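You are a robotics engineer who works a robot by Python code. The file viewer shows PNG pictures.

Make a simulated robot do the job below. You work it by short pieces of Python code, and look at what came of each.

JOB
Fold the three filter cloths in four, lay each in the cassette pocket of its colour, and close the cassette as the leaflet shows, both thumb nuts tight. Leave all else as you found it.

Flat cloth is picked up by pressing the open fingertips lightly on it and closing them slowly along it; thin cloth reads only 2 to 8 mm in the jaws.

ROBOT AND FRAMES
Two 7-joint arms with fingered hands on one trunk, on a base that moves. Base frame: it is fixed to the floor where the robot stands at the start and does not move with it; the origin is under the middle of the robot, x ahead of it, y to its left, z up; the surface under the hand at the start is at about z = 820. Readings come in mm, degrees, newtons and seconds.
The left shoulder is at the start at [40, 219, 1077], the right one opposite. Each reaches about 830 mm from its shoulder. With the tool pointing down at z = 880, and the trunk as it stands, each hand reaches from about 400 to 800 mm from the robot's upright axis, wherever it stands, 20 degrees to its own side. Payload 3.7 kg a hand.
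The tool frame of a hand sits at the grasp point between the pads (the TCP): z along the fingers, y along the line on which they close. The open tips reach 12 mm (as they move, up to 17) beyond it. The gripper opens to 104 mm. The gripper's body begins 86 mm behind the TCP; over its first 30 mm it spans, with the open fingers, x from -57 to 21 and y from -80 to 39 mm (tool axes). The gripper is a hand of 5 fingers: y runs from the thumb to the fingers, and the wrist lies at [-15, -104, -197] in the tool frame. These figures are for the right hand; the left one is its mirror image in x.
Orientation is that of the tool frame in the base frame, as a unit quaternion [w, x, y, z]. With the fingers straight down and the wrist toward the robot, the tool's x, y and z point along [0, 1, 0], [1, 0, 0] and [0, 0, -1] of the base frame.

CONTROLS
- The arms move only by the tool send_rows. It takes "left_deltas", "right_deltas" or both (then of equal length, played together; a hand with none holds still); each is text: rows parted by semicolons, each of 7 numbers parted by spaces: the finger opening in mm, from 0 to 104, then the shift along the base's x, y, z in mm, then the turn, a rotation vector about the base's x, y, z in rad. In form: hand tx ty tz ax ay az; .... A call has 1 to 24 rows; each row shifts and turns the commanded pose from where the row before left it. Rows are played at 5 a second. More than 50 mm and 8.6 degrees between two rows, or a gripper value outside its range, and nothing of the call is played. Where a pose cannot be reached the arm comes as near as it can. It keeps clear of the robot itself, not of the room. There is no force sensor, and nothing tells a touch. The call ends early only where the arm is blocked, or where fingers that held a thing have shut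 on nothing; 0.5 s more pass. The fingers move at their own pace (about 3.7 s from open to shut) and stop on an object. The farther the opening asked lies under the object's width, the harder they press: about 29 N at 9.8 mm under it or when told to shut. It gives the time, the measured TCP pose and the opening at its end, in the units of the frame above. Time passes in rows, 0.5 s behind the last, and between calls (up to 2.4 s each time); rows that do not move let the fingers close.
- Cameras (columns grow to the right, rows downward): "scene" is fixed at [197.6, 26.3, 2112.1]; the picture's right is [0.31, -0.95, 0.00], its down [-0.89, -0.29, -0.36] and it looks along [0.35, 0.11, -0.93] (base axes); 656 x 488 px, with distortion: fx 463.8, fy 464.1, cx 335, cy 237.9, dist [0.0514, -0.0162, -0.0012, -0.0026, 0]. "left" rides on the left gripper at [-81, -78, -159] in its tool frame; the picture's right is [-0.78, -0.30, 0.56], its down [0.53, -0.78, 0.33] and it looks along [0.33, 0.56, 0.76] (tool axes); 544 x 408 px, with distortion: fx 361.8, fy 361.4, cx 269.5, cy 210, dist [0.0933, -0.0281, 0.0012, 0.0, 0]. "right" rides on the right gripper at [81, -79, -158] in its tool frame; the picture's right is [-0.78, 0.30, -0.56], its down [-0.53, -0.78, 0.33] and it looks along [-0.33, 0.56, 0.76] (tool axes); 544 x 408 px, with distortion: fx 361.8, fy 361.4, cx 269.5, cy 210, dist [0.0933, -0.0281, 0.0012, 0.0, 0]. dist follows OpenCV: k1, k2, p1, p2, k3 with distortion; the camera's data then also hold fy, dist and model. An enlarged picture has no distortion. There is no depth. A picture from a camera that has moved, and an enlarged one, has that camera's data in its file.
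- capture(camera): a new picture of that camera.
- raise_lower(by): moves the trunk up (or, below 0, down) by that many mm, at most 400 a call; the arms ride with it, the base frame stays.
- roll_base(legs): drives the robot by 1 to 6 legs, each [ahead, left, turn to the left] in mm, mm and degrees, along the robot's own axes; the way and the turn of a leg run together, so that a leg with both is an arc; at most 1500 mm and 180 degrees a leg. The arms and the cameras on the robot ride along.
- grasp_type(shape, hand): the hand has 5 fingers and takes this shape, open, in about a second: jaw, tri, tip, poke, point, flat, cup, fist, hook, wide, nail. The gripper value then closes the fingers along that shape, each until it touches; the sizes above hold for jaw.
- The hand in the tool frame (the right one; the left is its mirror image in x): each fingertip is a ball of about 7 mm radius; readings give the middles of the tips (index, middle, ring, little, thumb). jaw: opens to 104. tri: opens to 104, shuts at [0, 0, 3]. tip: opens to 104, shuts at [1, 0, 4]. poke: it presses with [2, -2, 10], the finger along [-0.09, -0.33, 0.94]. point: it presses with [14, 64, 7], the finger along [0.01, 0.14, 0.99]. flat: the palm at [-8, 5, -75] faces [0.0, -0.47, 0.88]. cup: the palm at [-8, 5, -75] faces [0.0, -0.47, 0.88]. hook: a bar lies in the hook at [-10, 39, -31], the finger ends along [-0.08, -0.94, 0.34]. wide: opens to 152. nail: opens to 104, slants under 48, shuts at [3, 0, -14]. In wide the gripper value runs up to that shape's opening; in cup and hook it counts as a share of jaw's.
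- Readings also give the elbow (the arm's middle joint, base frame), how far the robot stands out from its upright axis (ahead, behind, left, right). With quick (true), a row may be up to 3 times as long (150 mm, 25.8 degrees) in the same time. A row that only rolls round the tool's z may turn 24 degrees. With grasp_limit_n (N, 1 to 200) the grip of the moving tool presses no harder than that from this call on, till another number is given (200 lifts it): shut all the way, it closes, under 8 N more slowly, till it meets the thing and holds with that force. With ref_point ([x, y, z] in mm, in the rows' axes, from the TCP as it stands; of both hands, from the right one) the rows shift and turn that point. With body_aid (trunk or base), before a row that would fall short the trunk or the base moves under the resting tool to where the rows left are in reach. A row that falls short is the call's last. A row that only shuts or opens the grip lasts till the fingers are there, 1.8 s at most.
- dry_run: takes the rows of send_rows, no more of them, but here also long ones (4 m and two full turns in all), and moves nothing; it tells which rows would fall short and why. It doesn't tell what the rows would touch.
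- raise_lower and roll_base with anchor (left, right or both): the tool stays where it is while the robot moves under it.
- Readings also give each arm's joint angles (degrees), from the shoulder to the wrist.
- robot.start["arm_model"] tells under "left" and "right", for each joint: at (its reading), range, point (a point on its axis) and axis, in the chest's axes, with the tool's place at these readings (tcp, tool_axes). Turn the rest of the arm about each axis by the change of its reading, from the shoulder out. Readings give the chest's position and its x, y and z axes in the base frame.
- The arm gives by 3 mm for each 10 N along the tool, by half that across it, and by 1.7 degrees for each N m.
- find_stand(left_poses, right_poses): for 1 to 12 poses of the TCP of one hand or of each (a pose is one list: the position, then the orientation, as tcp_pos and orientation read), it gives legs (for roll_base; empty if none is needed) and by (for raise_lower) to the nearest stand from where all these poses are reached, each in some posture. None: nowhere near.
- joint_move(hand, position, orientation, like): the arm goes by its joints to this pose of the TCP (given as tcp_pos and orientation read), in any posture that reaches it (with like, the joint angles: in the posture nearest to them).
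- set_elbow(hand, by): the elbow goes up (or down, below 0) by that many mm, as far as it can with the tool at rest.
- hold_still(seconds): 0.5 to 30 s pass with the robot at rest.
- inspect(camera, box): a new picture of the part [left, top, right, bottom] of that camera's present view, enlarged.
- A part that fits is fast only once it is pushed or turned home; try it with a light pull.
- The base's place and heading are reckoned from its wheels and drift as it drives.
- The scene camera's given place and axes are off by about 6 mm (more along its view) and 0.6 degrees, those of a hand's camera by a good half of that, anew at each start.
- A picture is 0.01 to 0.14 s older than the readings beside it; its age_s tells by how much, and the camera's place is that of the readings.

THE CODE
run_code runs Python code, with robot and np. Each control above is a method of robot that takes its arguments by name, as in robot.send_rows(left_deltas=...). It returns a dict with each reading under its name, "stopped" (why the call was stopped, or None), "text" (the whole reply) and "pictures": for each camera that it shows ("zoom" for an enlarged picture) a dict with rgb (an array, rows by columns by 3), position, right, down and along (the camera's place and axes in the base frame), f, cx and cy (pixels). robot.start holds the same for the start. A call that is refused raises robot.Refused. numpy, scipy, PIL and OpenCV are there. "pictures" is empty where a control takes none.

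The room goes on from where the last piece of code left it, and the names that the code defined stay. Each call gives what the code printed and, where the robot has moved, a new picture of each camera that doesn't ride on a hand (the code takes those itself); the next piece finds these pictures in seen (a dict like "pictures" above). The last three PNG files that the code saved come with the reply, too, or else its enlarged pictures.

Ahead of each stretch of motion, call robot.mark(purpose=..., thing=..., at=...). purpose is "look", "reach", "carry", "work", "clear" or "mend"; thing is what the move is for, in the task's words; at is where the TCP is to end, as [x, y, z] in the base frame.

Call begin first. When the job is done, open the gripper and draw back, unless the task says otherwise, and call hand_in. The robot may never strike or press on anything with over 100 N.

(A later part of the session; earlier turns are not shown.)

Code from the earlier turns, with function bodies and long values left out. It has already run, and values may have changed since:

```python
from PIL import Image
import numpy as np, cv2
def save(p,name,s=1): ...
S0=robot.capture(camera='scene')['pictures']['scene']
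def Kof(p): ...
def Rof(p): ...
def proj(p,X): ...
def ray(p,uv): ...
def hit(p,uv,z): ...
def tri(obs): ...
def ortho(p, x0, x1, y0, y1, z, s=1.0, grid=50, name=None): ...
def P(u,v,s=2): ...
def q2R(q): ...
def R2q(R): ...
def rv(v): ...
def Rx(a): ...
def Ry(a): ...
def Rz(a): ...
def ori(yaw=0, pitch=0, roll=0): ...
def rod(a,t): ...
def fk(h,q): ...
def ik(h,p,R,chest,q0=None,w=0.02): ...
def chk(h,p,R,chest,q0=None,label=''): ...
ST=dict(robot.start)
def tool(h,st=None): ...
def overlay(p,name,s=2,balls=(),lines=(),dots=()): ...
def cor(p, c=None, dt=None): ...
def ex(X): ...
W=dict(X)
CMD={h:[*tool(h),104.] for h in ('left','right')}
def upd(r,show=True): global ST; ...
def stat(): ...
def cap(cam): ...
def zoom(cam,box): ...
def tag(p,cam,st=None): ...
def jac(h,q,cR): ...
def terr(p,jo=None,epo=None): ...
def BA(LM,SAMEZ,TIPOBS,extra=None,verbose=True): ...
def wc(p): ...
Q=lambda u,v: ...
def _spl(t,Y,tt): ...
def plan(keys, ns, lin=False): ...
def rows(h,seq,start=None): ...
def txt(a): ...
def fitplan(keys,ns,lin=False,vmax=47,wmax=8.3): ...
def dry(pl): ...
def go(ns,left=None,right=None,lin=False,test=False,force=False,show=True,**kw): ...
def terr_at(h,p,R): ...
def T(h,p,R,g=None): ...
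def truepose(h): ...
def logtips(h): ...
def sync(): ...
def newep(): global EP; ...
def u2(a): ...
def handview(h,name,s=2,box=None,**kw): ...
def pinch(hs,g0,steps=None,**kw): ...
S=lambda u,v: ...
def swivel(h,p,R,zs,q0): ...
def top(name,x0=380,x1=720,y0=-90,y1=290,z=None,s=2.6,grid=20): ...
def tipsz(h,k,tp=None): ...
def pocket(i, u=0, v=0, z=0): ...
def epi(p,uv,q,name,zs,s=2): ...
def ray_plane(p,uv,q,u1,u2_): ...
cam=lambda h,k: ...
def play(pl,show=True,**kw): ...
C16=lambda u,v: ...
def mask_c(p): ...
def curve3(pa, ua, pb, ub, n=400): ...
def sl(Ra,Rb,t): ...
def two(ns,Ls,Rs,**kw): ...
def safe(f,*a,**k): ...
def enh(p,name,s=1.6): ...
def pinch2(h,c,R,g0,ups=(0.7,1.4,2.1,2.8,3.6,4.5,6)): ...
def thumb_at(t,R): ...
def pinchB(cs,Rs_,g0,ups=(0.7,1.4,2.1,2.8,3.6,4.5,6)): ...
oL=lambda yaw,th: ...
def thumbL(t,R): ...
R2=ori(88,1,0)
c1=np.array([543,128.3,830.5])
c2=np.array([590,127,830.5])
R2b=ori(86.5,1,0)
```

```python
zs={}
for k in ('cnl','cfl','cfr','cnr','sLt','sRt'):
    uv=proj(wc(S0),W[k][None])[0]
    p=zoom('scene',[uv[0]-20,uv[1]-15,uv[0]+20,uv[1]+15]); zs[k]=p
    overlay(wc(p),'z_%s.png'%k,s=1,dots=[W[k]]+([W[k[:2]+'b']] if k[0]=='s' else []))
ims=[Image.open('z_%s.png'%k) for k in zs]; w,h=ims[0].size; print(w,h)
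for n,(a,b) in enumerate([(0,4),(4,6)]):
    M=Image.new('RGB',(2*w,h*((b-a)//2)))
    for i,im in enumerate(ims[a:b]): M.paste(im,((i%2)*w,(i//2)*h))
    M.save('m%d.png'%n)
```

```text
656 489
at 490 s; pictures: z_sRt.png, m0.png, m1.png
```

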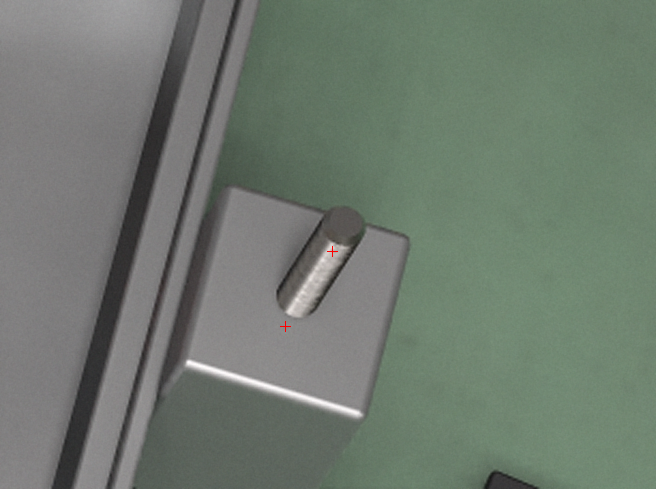

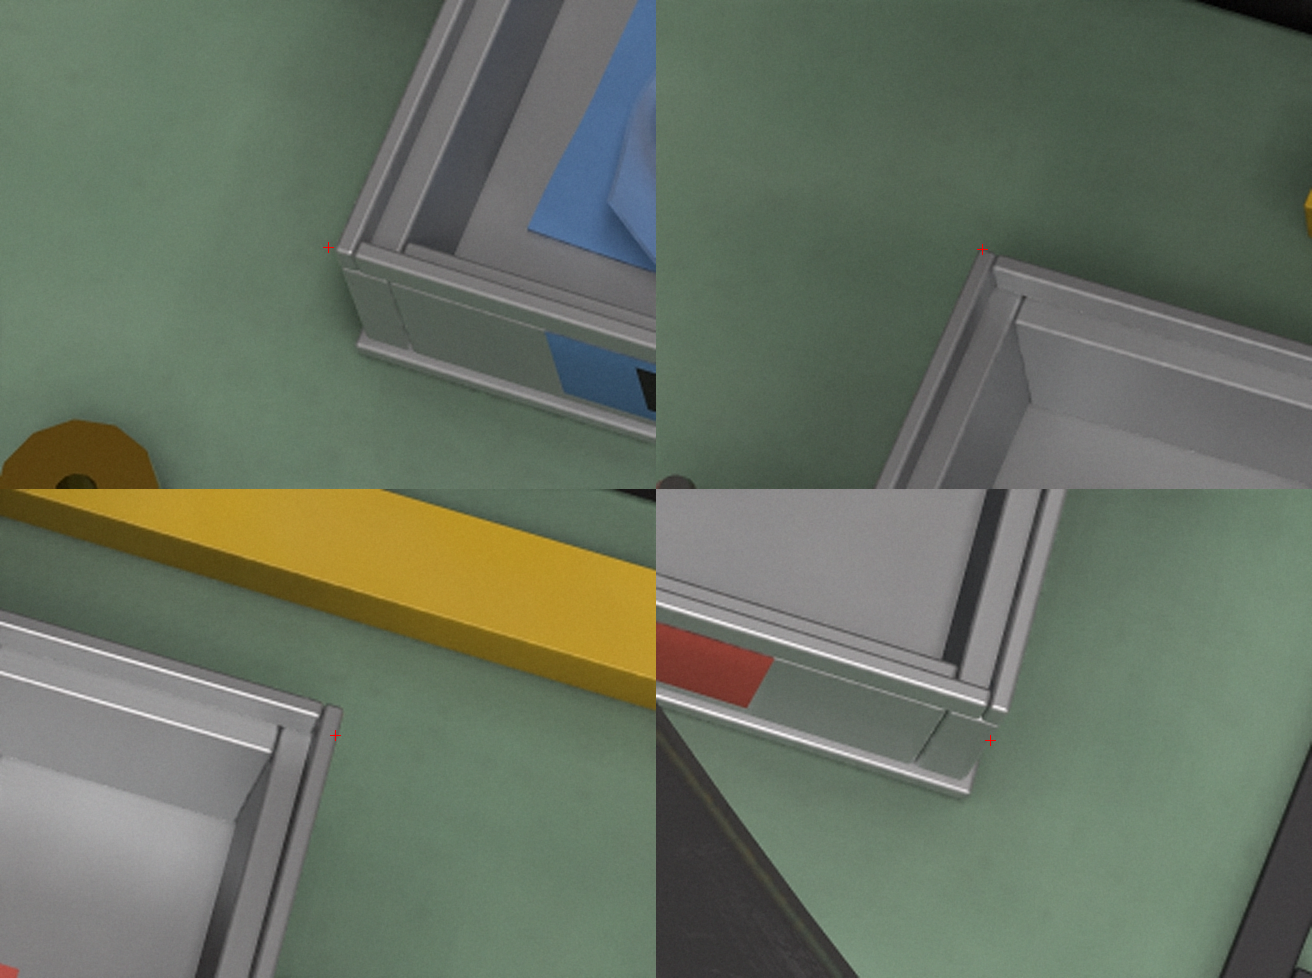

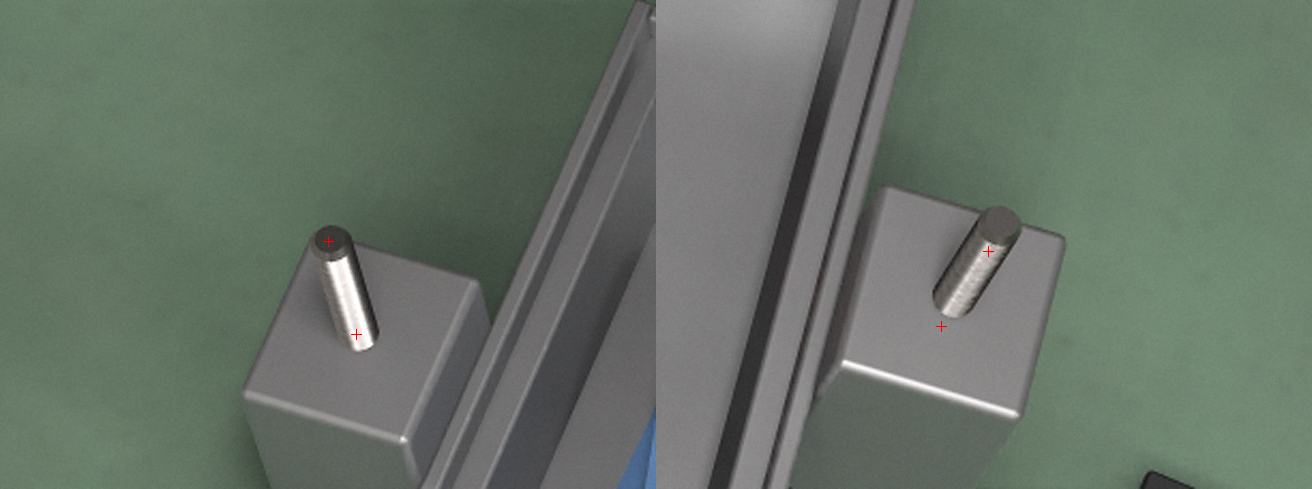

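```python
W_old={k:v.copy() for k,v in W.items()}
cl={'cnl':(336,251),'cfl':(984-656,249),'cfr':(343,709-489),'cnr':(1007-656,711-489),'sLt':(332,243),'sRt':(999-656,225)}
new={k:hit(wc(zs[k]),cl[k],W[k][2]) for k in cl}
for k in cl: print(k,new[k].round(1),(new[k]-W[k]).round(1))
A=np.array([W[k][:2] for k in cl]); B=np.array([new[k][:2] for k in cl]); ca,cb=A.mean(0),B.mean(0)
th=np.arctan2(np.cross(A-ca,B-cb).sum(),((A-ca)*(B-cb)).sum()); Rt=np.array([[np.cos(th),-np.sin(th)],[np.sin(th),np.cos(th)]])
print(np.degrees(th),cb-ca,((A-ca)@Rt.T+cb-B).round(1))
for k in ('cnl','cfl','cfr','cnr','sLt','sLb','sRt','sRb','cnlb','rfl','rnr','bnl','rnl','rfr','bfl','pRb'): W[k][:2]=Rt@(W[k][:2]-ca)+cb
print([pocket(i,0,0,823).round(1) for i in range(3)],W['sLt'],W['sRt'])
ey=(W['cnl']+W['cfl']-W['cfr']-W['cnr']); CY=np.degrees(np.arctan2(ey[1],ey[0]))-90; print('cassette yaw',CY)
for bx in (120,150,185):
    ch=[bx,135,1128]
    for p,R in [(pocket(2,32,-4,851),ori(CY,-8,0)),(pocket(2,32,-4,888),ori(CY,8,0)),(pocket(2,-10,-4,885),ori(CY,-15,0))]:
        chk('right',p.round(0),R,ch,[90,20,-100,70,70,-60,45],label=str(bx))
print(robot.start['arm_model']['right']['range'])
```

```text
cnl [709.8 451.1 860.5] [-0.2 -1.7  0. ]
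cfl [906.2 448.6 860.4] [ 0.3 -0.3  0. ]
cfr [ 898.6 -138.7  860.4] [ 6.  -0.1 -0. ]
cnr [ 703.1 -136.2  860.4] [ 6.5 -1.5  0. ]
sLt [807.1 467.9 913.5] [-0.2 -0.7  0. ]
sRt [ 799.4 -155.6  913.5] [ 5.8 -0.7 -0. ]
0.5693835496531106 [ 3.05122092 -0.84403613] [[ 0.3 -0.1]
 [-0.2  0.5]
 [-0.   0.2]
 [-0.5 -0.3]
 [ 0.1 -0.1]
 [ 0.4 -0.2]]
[array([806.8, 353.2, 823. ]), array([804.3, 156.3, 823. ]), array([801.8, -40.7, 823. ])] [807.25777995 467.77026421 913.47774634] [ 799.74120125 -155.81482613  913.50851516]
cassette yaw -0.7249080229291991
120 right [834. -45. 851.] err 0.0 q [ 81.   9. -77.  26.  66. -59.  19.] marg 24 j4 elb [ 471. -118. 1082.]
120 right [834. -45. 888.] err 0.0 q [ 84.  26. -90.  60.  55. -50.  48.] marg 49 j2 elb [ 451. -206. 1096.]
120 right [792. -45. 885.] err 0.0 q [ 85.  17. -84.  42.  74. -70.  27.] marg 40 j4 elb [ 467. -161. 1105.]
150 right [834. -45. 851.] err 0.0 q [ 81.  20. -84.  48.  66. -61.  33.] marg 43 j2 elb [ 490. -176. 1082.]
150 right [834. -45. 888.] err 0.0 q [ 77.  31. -79.  72.  46. -58.  50.] marg 54 j2 elb [ 465. -231. 1070.]
150 right [792. -45. 885.] err 0.0 q [ 87.  25. -88.  57.  75. -70.  36.] marg 45 j6 elb [ 485. -200. 1111.]
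185 right [834. -45. 851.] err 0.0 q [ 81.  28. -87.  64.  64. -63.  42.] marg 51 j2 elb [ 511. -215. 1085.]
185 right [834. -45. 888.] err 0.0 q [ 85.  36. -93.  83.  48. -56.  62.] marg 54 j3 elb [ 490. -257. 1103.]
185 right [792. -45. 885.] err 0.0 q [ 87.  31. -90.  71.  73. -71.  44.] marg 44 j6 elb [ 505. -232. 1115.]
[[-66.0, 170.0], [-23.0, 147.0], [-147.0, 147.0], [2.0, 144.0], [-164.0, 164.0], [-115.0, 115.0], [-172.0, 172.0]]
at 490 s; pictures: none, as the robot has not moved
```

```python
robot.mark(purpose='carry',thing='red cloth',at=[834,-46,851])
safe(go,[5,8],None,[T('right',(580,70,960),ori(55,0,0),0),T('right',(565,-44,960),ori(CY,-4,0),0)])
r=robot.roll_base(legs=[[110,0,0]]); upd(r,False); sync(); newep(); stat()
logtips('right')
pr=handview('right','r.png',2); top('t.png',560,920,-200,120,s=3);
```

```text
NOT MOVED 14 rows: right hand would fall short: row 10, 11, 12, 13, 14 (row 10: joint 5, 6, 7 at its end (1 is at the shoulder); short by 6.0 mm and 4.0 degrees; another posture of the arm reaches the last pose; with body_aid the robot looks for a place from which the rows are in reach)
EXC would fall short
left [615.4 336.4 930.5] err [0. 0. 0.] [0. 0. 0.] w 36.0 q [79, 66, -78, 123, 67, -60, 33]
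right [702.1 116.5 941.7] err [0. 0. 0.] [0. 0. 0.] w 11.5 q [113, 17, -130, 74, -23, 41, 122]
t 491.7 chest [157.1, 135.6, 1129.4] base [155.9, 138.2, -0.5]
right jaw 11.5 [[6.4, 11.3, 2.4], [-12.1, 10.4, 3.7], [-27.5, 7.6, 0.2], [-42.3, 10.1, -12.5], [1.2, -5.8, 0.8]]
at 492 s; pictures: scene, r.png, t.png
```

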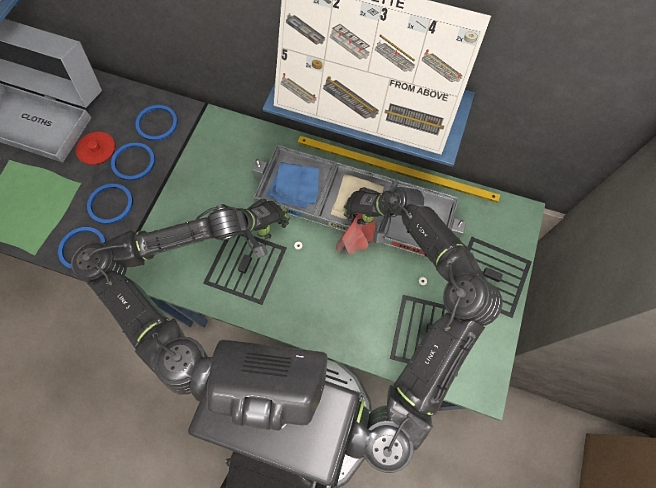

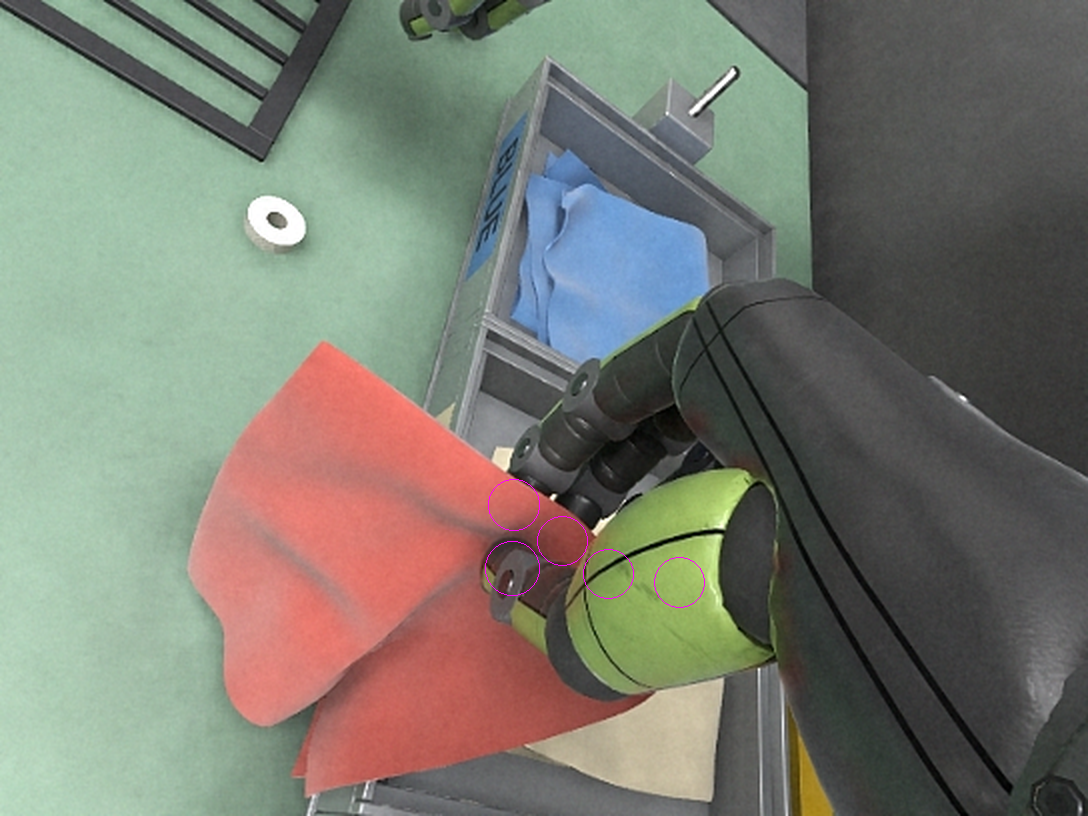

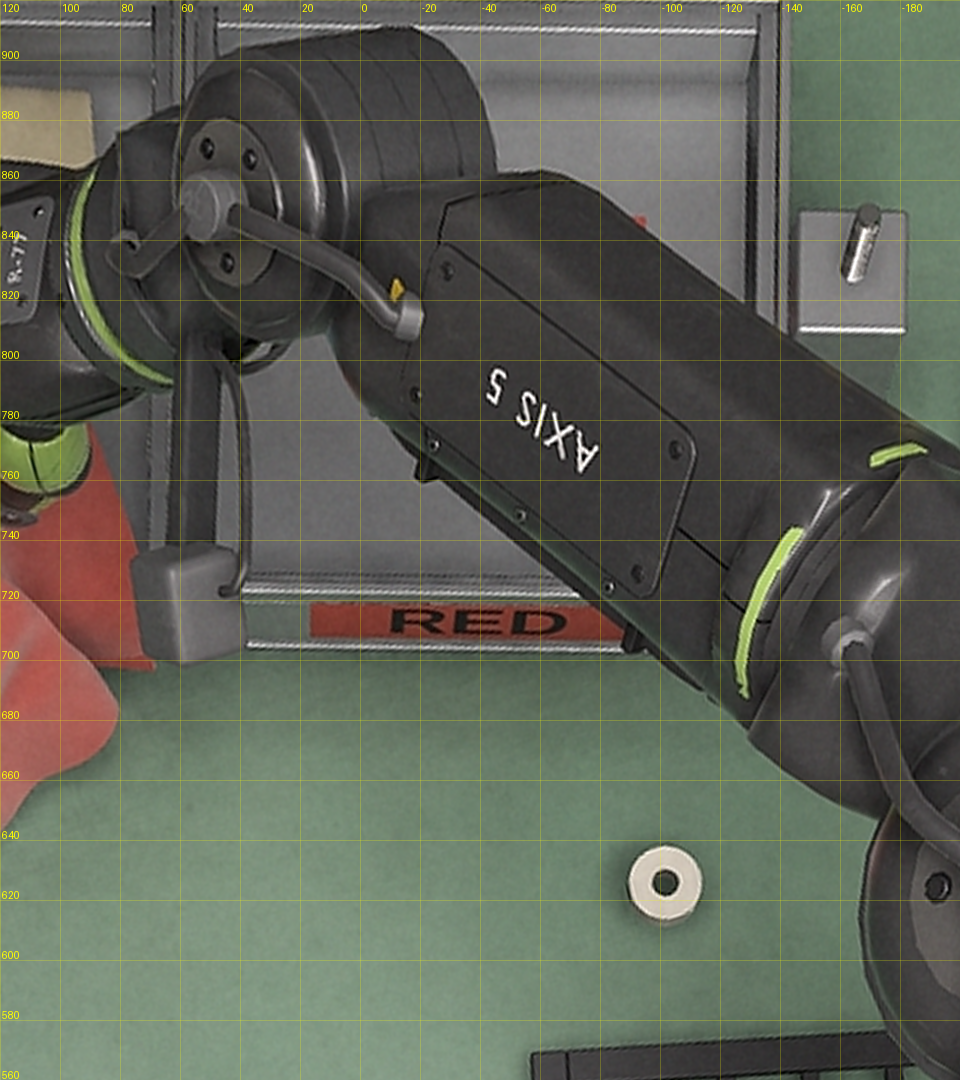

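```python
def safe(f,*a,**k):
    try: return f(*a,**k)
    except Exception as e:
        if 'stopped or short' not in str(e): raise
        print('EXC',e)
for pm in (15,25,35):
    ks=[T('right',(672,85,958),ori(66,pm*.6,0),0),T('right',(655,20,958),ori(42,pm,0),0),T('right',(655,-30,958),ori(16,pm*.6,0),0),T('right',(672,-45,958),ori(CY,0,0),0)]
    print(pm); pl=go([4,4,4,3],right=ks,test=True)
```

```text
15
test 15 rows: right hand would fall short: row 12, 13, 14, 15 (row 12: joint 5, 7 at its end (1 is at the shoulder); short by 3.0 mm and 3.0 degrees; another posture of the arm reaches the last pose; with body_aid the robot looks for a place from which the rows are in reach)
25
test 16 rows: every row is in reach
35
test 16 rows: every row is in reach
at 492 s; pictures: scene
```

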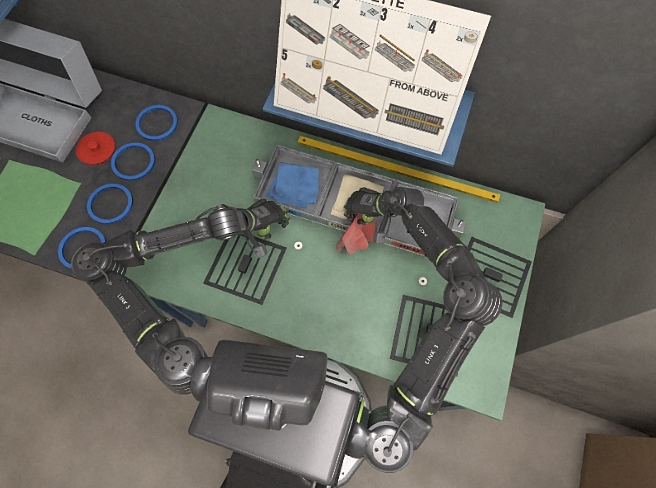

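```python
pm=32
robot.mark(purpose='carry',thing='red cloth',at=[834,-46,851])
ks=[T('right',(668,88,960),ori(66,pm*.6,0),0),T('right',(650,20,962),ori(42,pm,0),0),T('right',(652,-30,962),ori(16,pm*.6,0),0),T('right',(672,-45,958),ori(CY,0,0),0)]
go([4,4,5,4],right=ks)
logtips('right')
pr=handview('right','r.png',2,dots=[W['cnr'],W['cfr'],W['sRt'],W['w2']]); top('t.png',560,920,-200,120,s=3);
```

```text
left [615.4 335.9 930.8] err [ 0.  -0.5  0.3] [0. 0. 0.] w 36.0 q [79, 66, -78, 123, 67, -60, 33]
right [674.6 -51.3 955.7] err [ 0.6 -0.7  0.1] [-0.2 -0.2  0.2] w 11.5 q [130, 36, -138, 112, 72, -47, 82]
t 495.6 chest [156.4, 134.7, 1129.2] base [155.8, 138.1, -0.5]
right jaw 11.5 [[6.4, 11.3, 2.4], [-12.1, 10.4, 3.7], [-27.5, 7.6, 0.2], [-42.3, 10.1, -12.5], [0.7, -5.1, 0.7]]
at 496 s; pictures: scene, r.png, t.png
```

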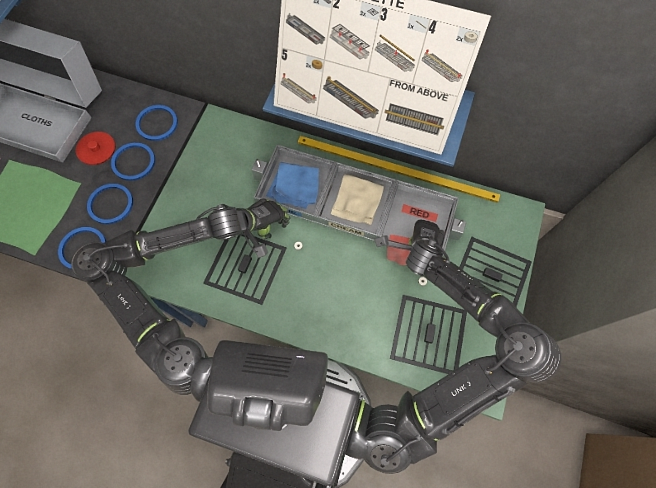

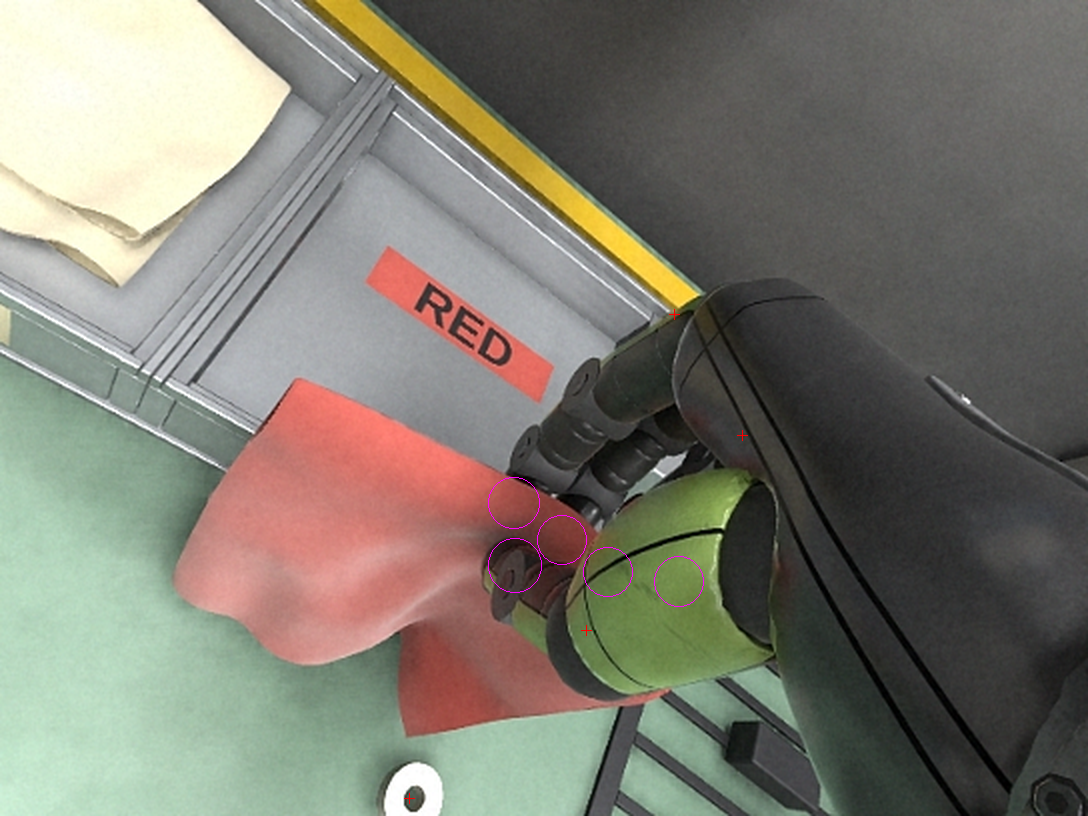

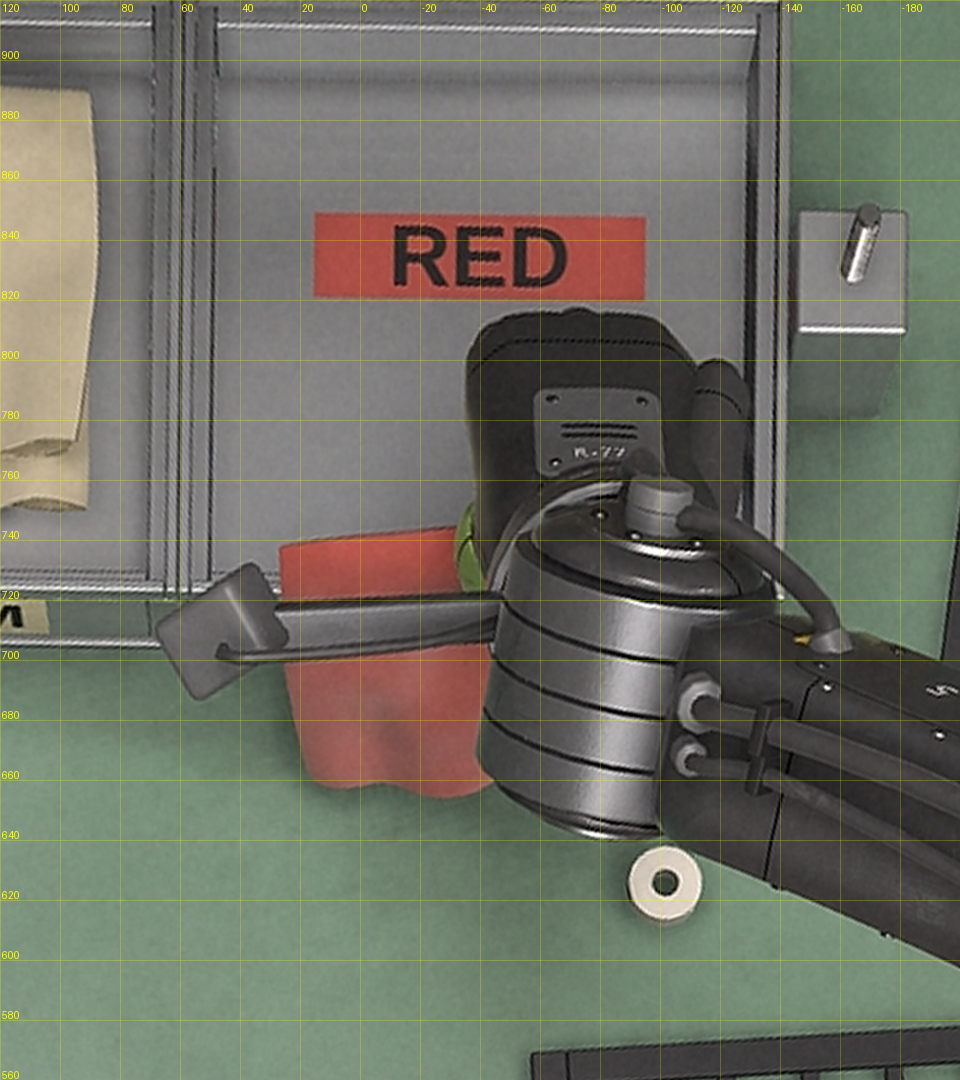

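```python
print(ST['right_elbow'] if 'right_elbow' in ST else [k for k in ST])
go([4,5],right=[T('right',(712,-45,922),ori(CY,-8,0),0),T('right',(765,-45,888),ori(CY,-12,0),0)])
logtips('right')
pr=handview('right','r.png',2); top('t.png',560,920,-200,120,s=3);
```

```text
[401.0, -264.8, 1288.0]
left [615.3 335.9 930.8] err [-0.1 -0.5  0.3] [ 0.2 -0.   0. ] w 36.0 q [79, 66, -78, 123, 67, -60, 33]
right [766.8 -51.3 885.4] err [-0.2  0.  -0.3] [-0.1 -0.2  0.1] w 11.5 q [104, 29, -120, 74, 88, -54, 49]
t 498.7 chest [156.7, 134.6, 1128.2] base [155.8, 138.1, -0.5]
right jaw 11.5 [[6.4, 11.3, 2.4], [-12.1, 10.4, 3.7], [-27.5, 7.6, 0.2], [-42.3, 10.1, -12.5], [1.6, -5.9, 1.3]]
at 499 s; pictures: scene, r.png, t.png
```

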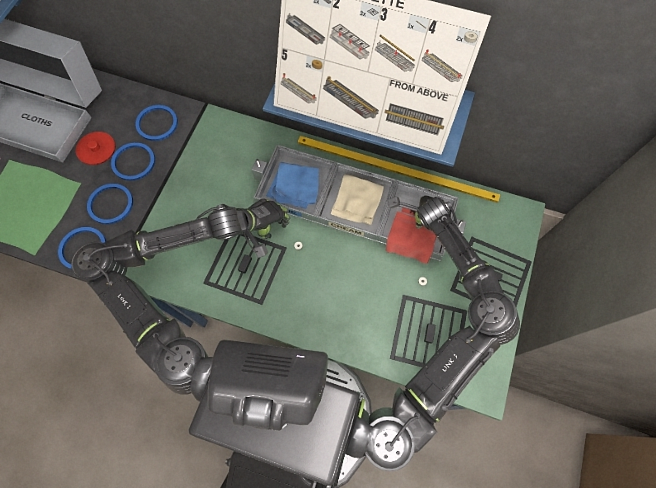

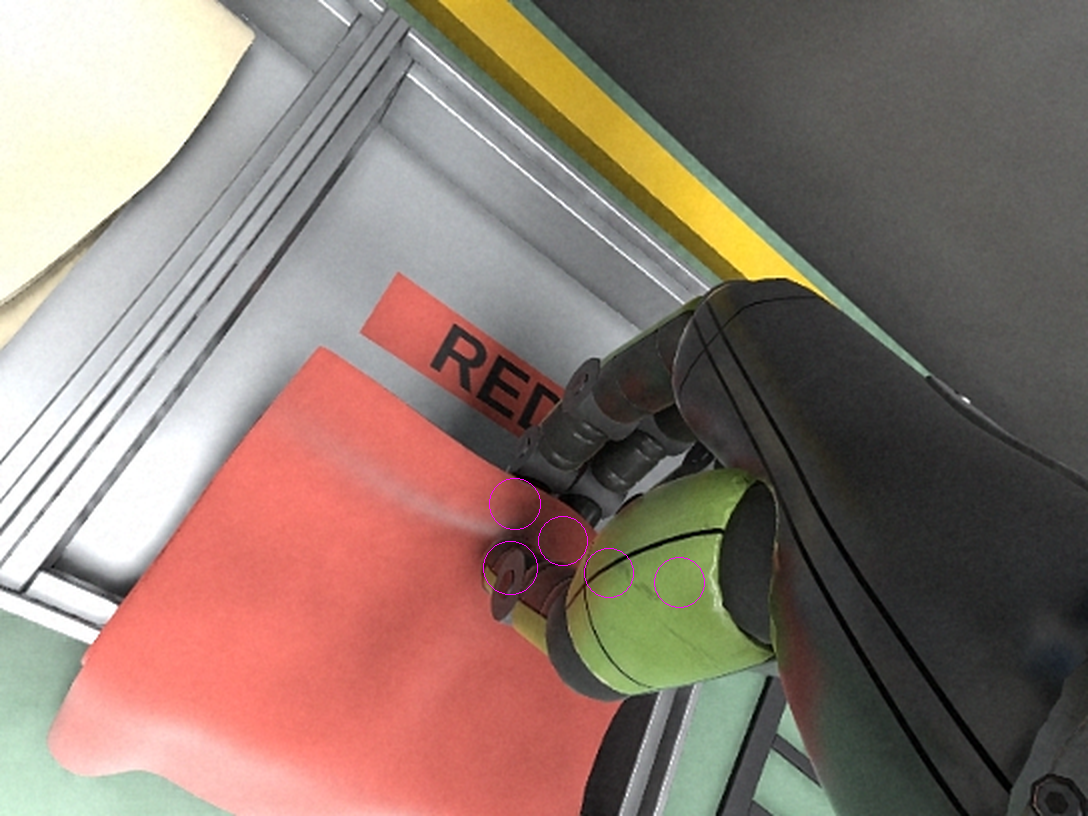

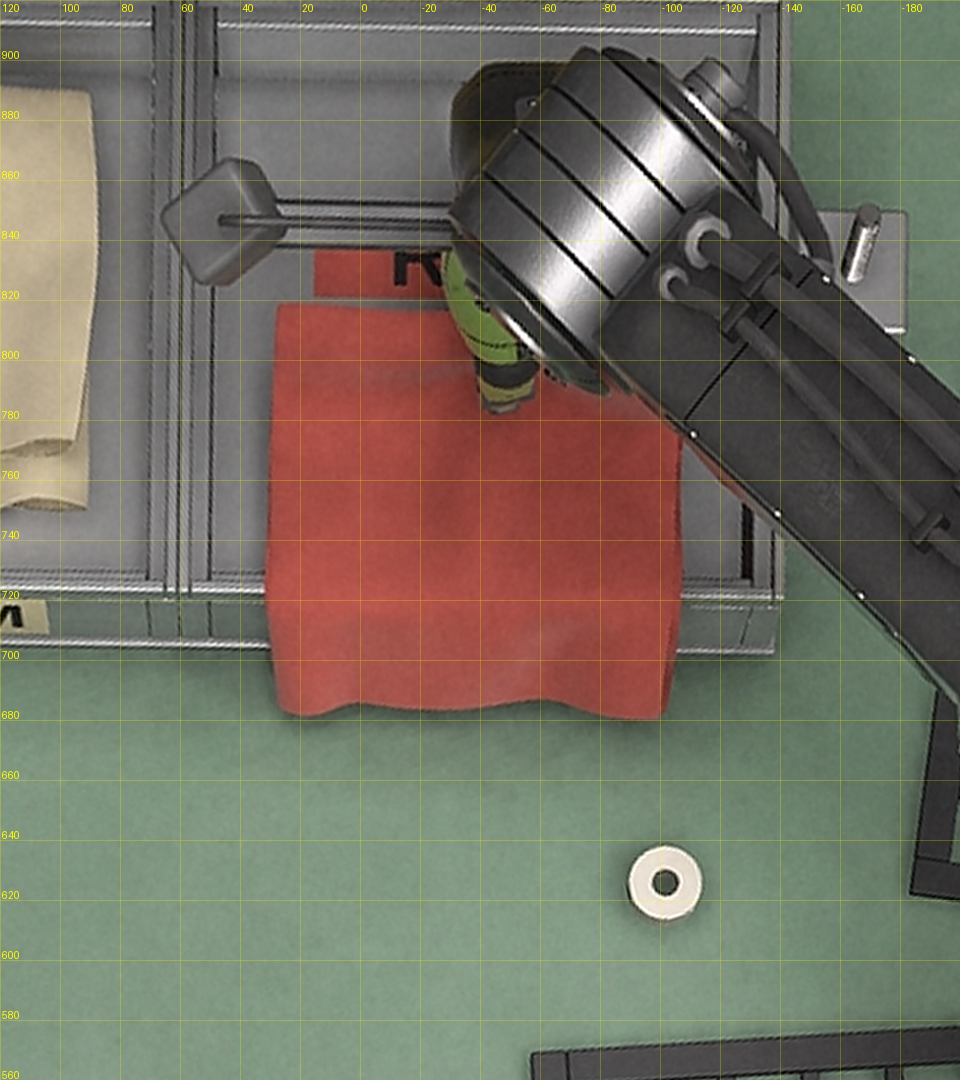

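```python
go([4,4],right=[T('right',pocket(2,8,-6,876),ori(CY,-11,0),0),T('right',pocket(2,30,-7,852),ori(CY,-8,0),0)])
logtips('right')
pr=handview('right','r.png',2); top('t.png',660,920,-160,80,s=4);
```

```text
left [615.5 336.1 930.7] err [ 0.1 -0.3  0.2] [0. 0. 0.] w 36.0 q [79, 66, -78, 123, 67, -60, 33]
right [833.2 -55.7 849.2] err [-0.1 -0.8 -0.3] [ 0.1 -0.1  0.2] w 11.5 q [94, 20, -117, 52, 91, -48, 38]
t 500.9 chest [156.9, 134.8, 1129.5] base [155.8, 138.1, -0.5]
right jaw 11.5 [[6.4, 11.3, 2.4], [-12.1, 10.4, 3.7], [-27.5, 7.6, 0.2], [-42.3, 10.1, -12.5], [1.6, -5.9, 1.3]]
at 501 s; pictures: scene, r.png, t.png
```

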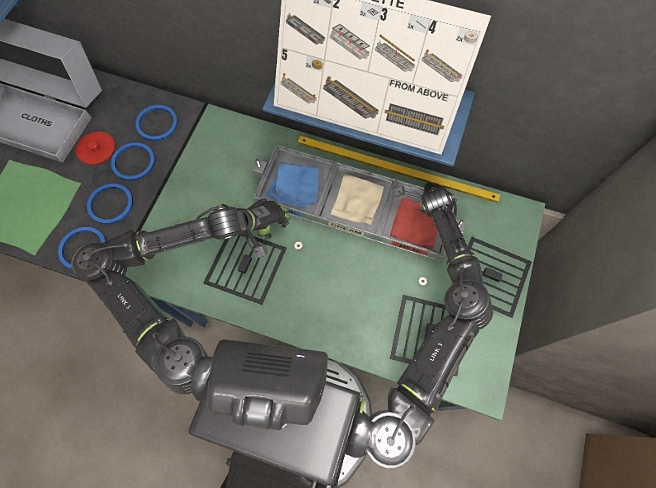

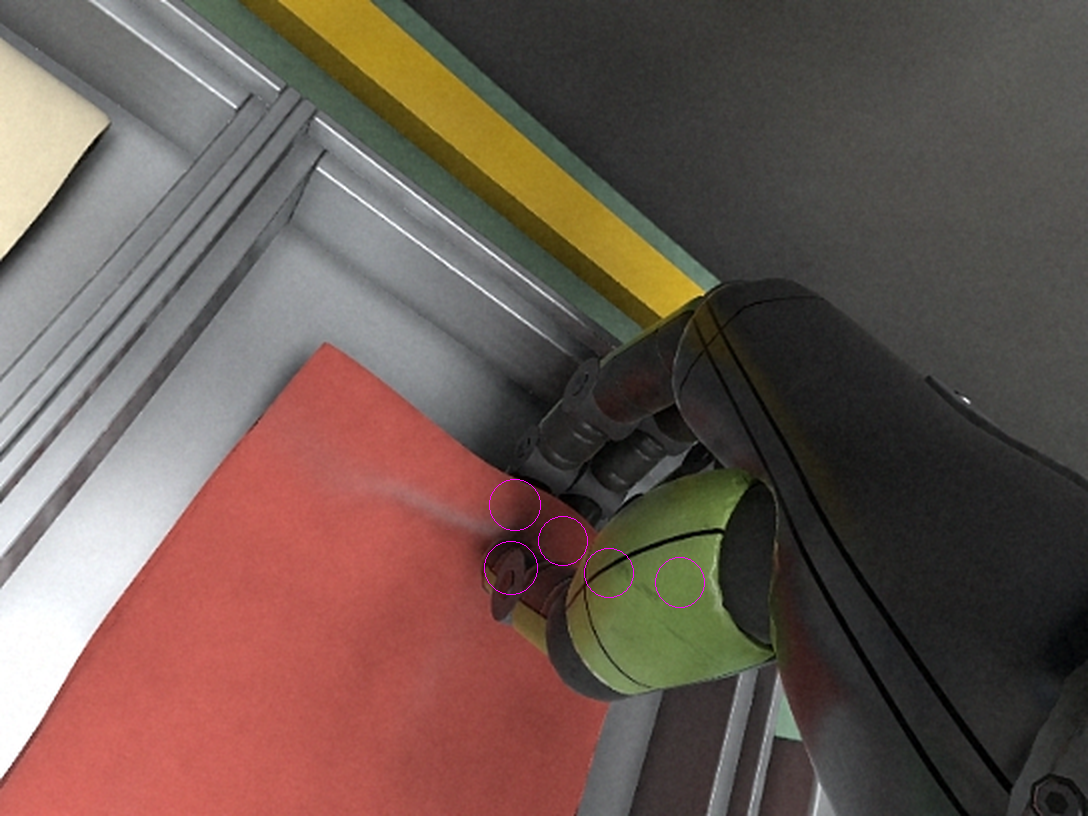

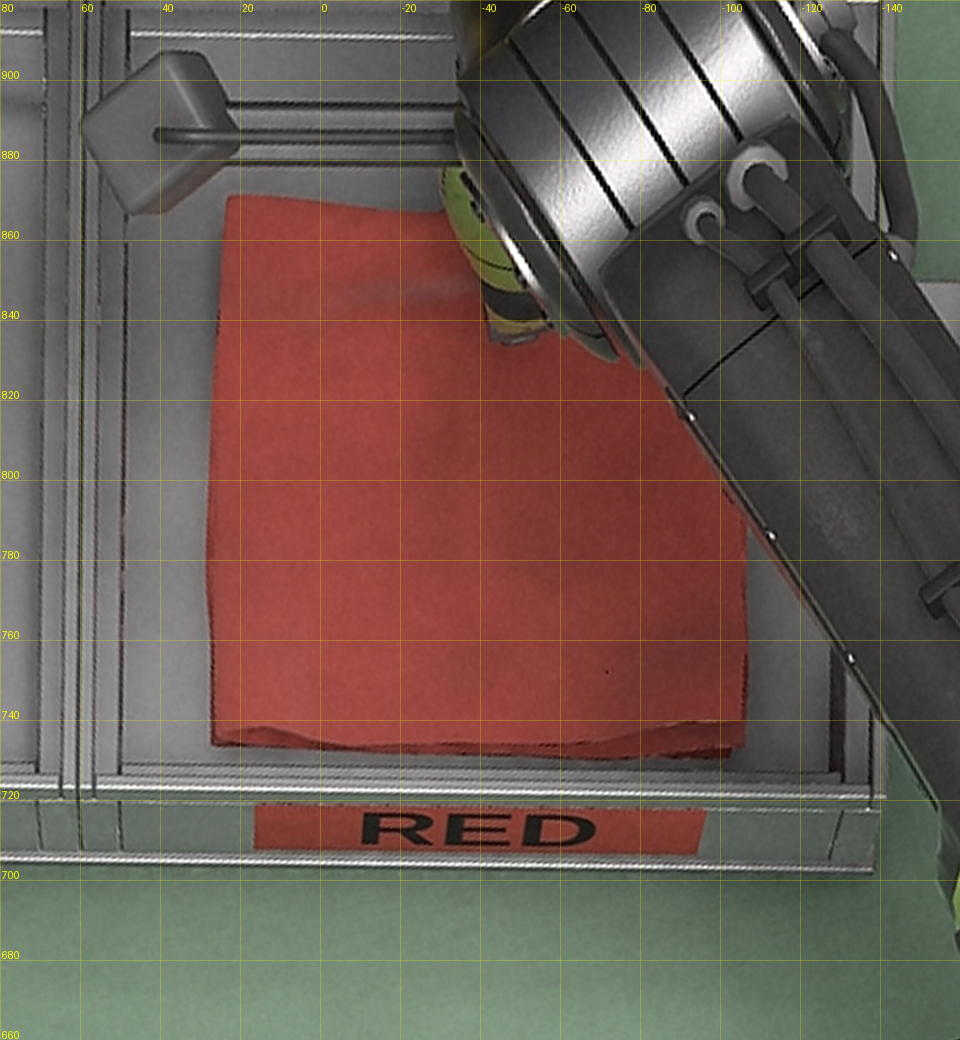

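```python
robot.mark(purpose='clear',thing='red cloth',at=[690,-70,915])
ks=[T('right',pocket(2,30,-7,853),ori(CY,-8,0),22),T('right',pocket(2,32,-7,866),ori(CY,-2,0),42),T('right',pocket(2,28,-7,890),ori(CY,8,0),60),T('right',(760,-58,908),ori(3,8,0),60),T('right',(670,-80,920),ori(10,5,0),50)]
safe(go,[3,4,4,3,4],None,ks)
pr=handview('right','r.png',2); top('t.png',680,920,-160,480,s=2.2);
```

```text
left [615.8 335.7 930.8] err [ 0.4 -0.7  0.3] [ 0.2 -0.   0. ] w 36.0 q [79, 66, -78, 122, 67, -60, 33]
right [671.2 -86.  916.4] err [-0.3 -1.2 -0.3] [-0.2  0.  -0.3] w 50.2 q [112, 55, -122, 115, 56, -48, 66]
t 505.7 chest [156.1, 134.5, 1128.8] base [155.8, 138.1, -0.5]
at 506 s; pictures: scene, r.png, t.png
```

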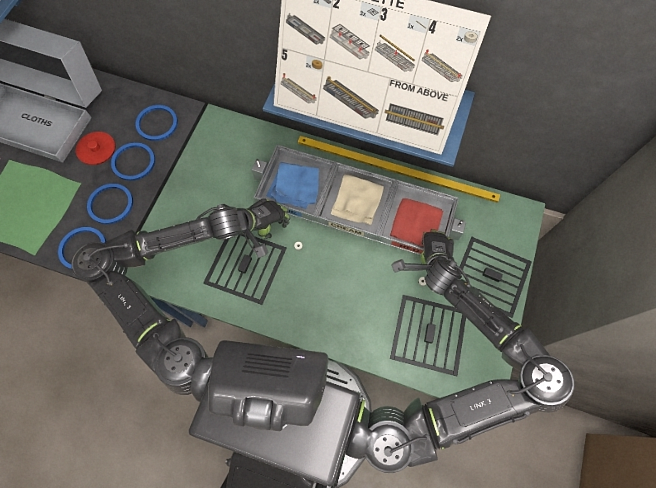

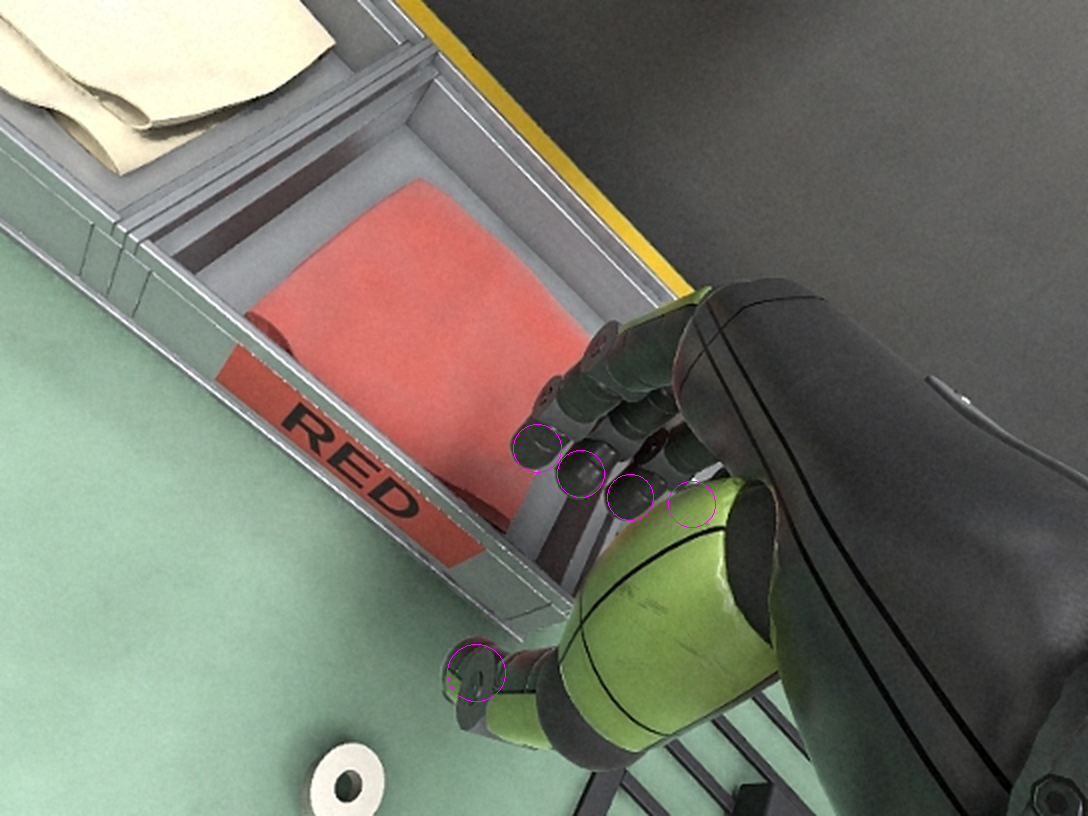

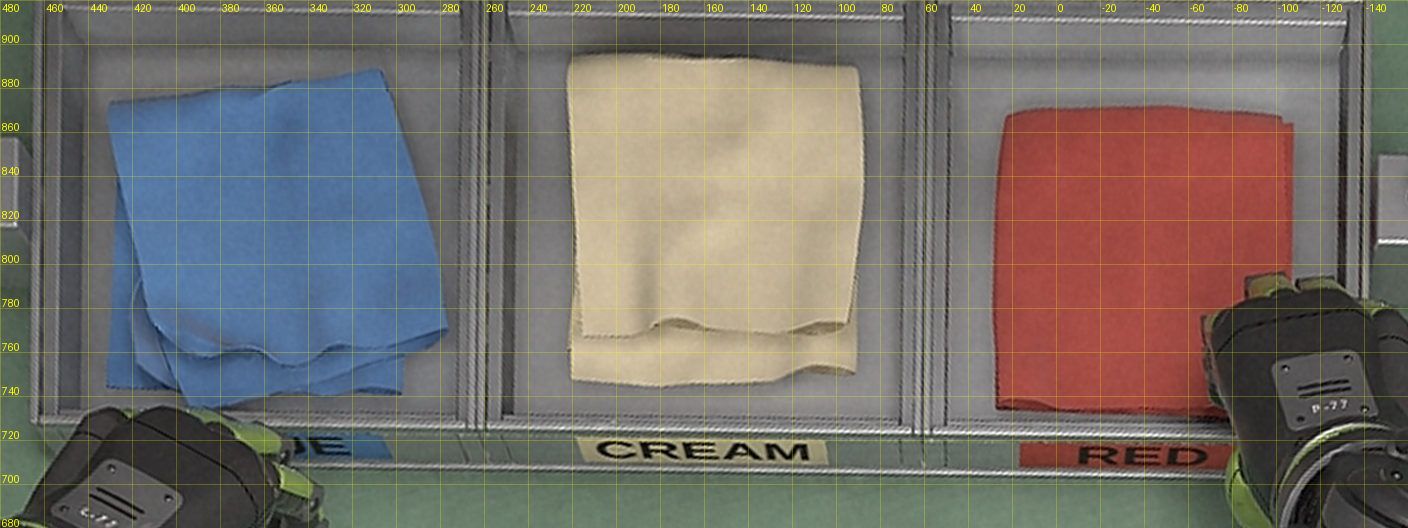

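```python
uv=proj(wc(S0),pocket(0,0,0,830)[None])[0]
pbs=zoom('scene',[uv[0]-42,uv[1]-31,uv[0]+42,uv[1]+32]); save(pbs,'bs.png',2)
pbl=handview('left','l.png',2)
uv=proj(wc(pbl),pocket(0,0,0,830)[None])[0]; print(uv)
```

```text
[202.68152264 216.11785312]
at 506 s; pictures: bs.png, l.png
```

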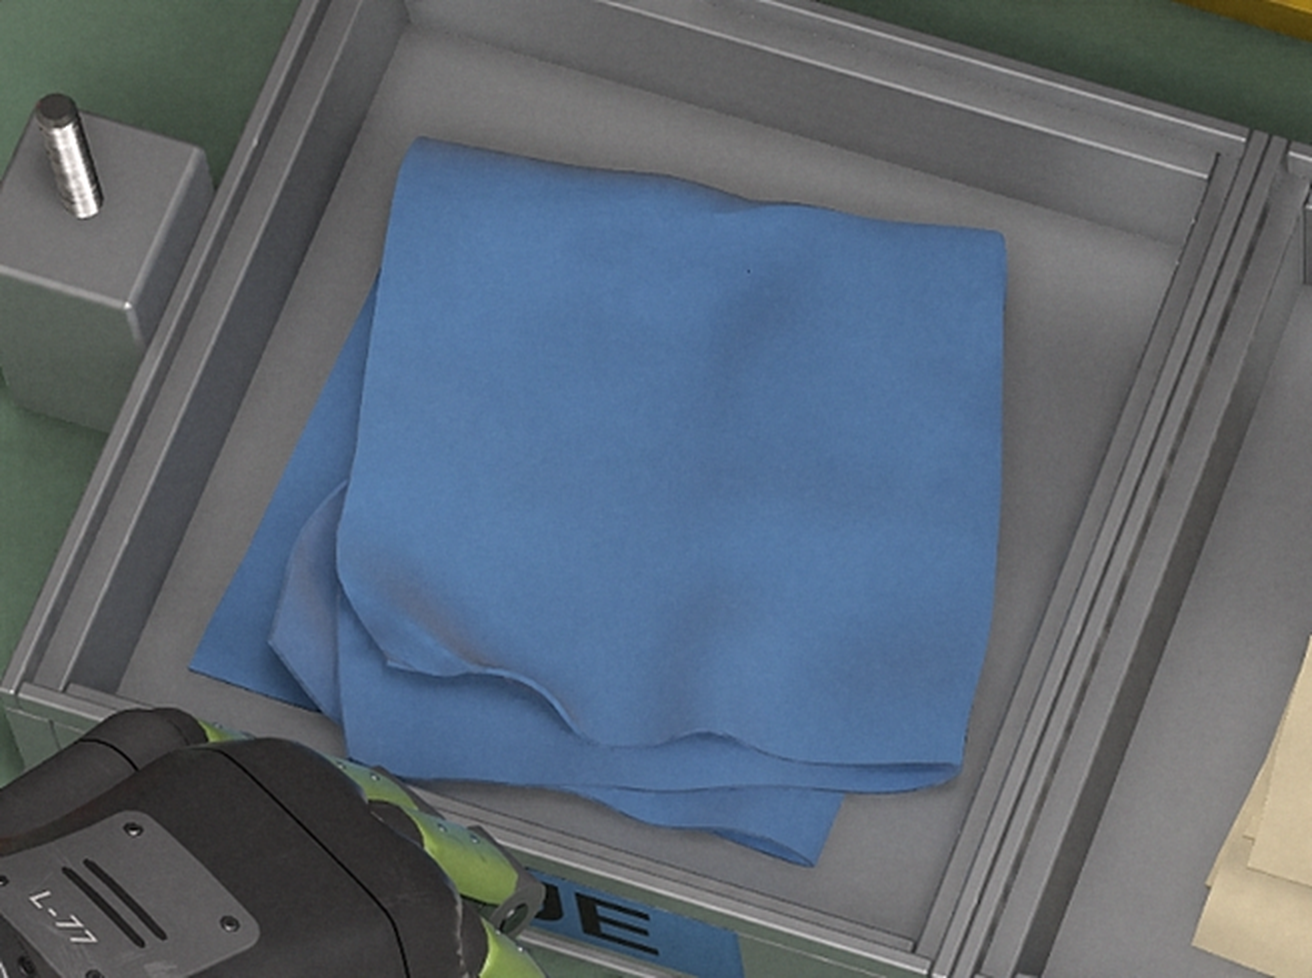

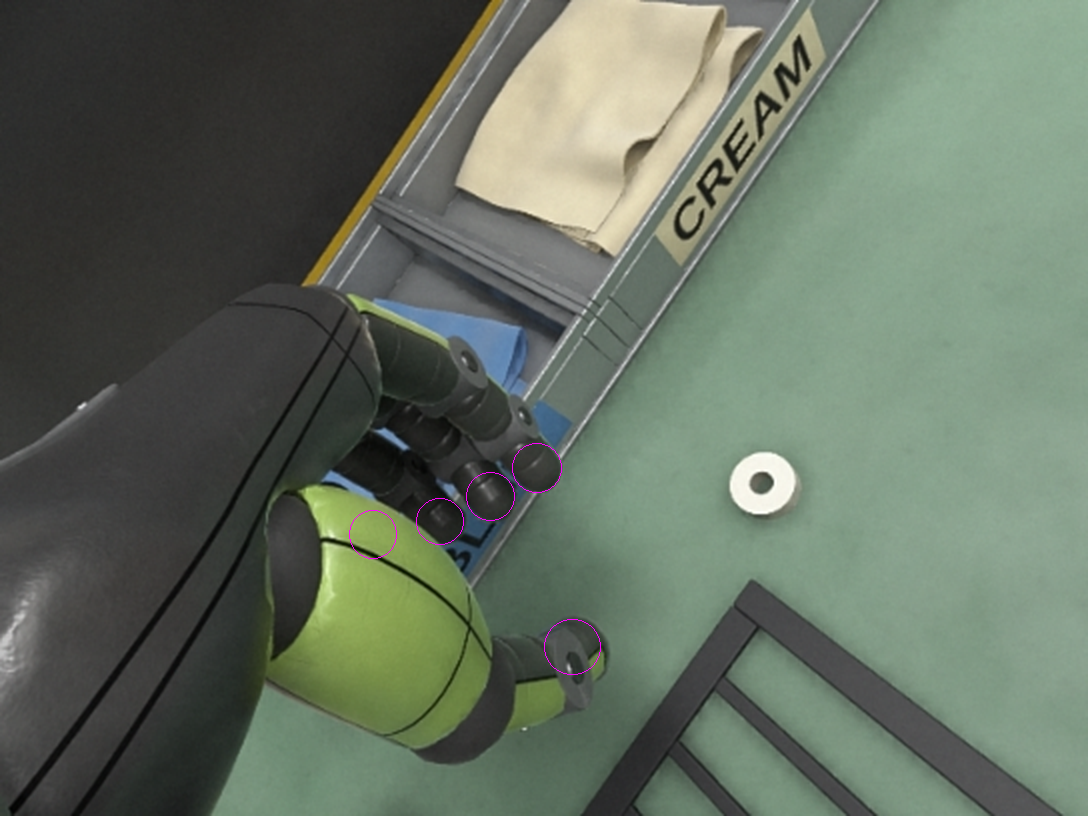

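```python
robot.mark(purpose='mend',thing='blue cloth: upper half askew',at=[806,312,843])
Rb=ori(6,1,0); cb0=np.array([806,312,843.])
go([5,5,3],left=[T('left',(715,322,908),ori(-10,3,0),46),T('left',(800,312,880),ori(4,2,0),48),T('left',cb0+[0,0,8],Rb,48)])
pl0=handview('left','l.png',2); top('t.png',680,920,240,480,s=4);
```

```text
left [808.  313.9 851.7] err [-0.  -0.9  0.2] [ 0.2  0.1 -0.1] w 47.1 q [75, 32, -80, 75, 46, -65, 56]
right [671.2 -86.4 916.4] err [-0.3 -1.6 -0.3] [-0.2  0.  -0.3] w 50.2 q [112, 55, -122, 115, 56, -48, 66]
t 509.2 chest [156.9, 133.8, 1129.5] base [155.8, 138.1, -0.5]
at 509 s; pictures: scene, l.png, t.png
```

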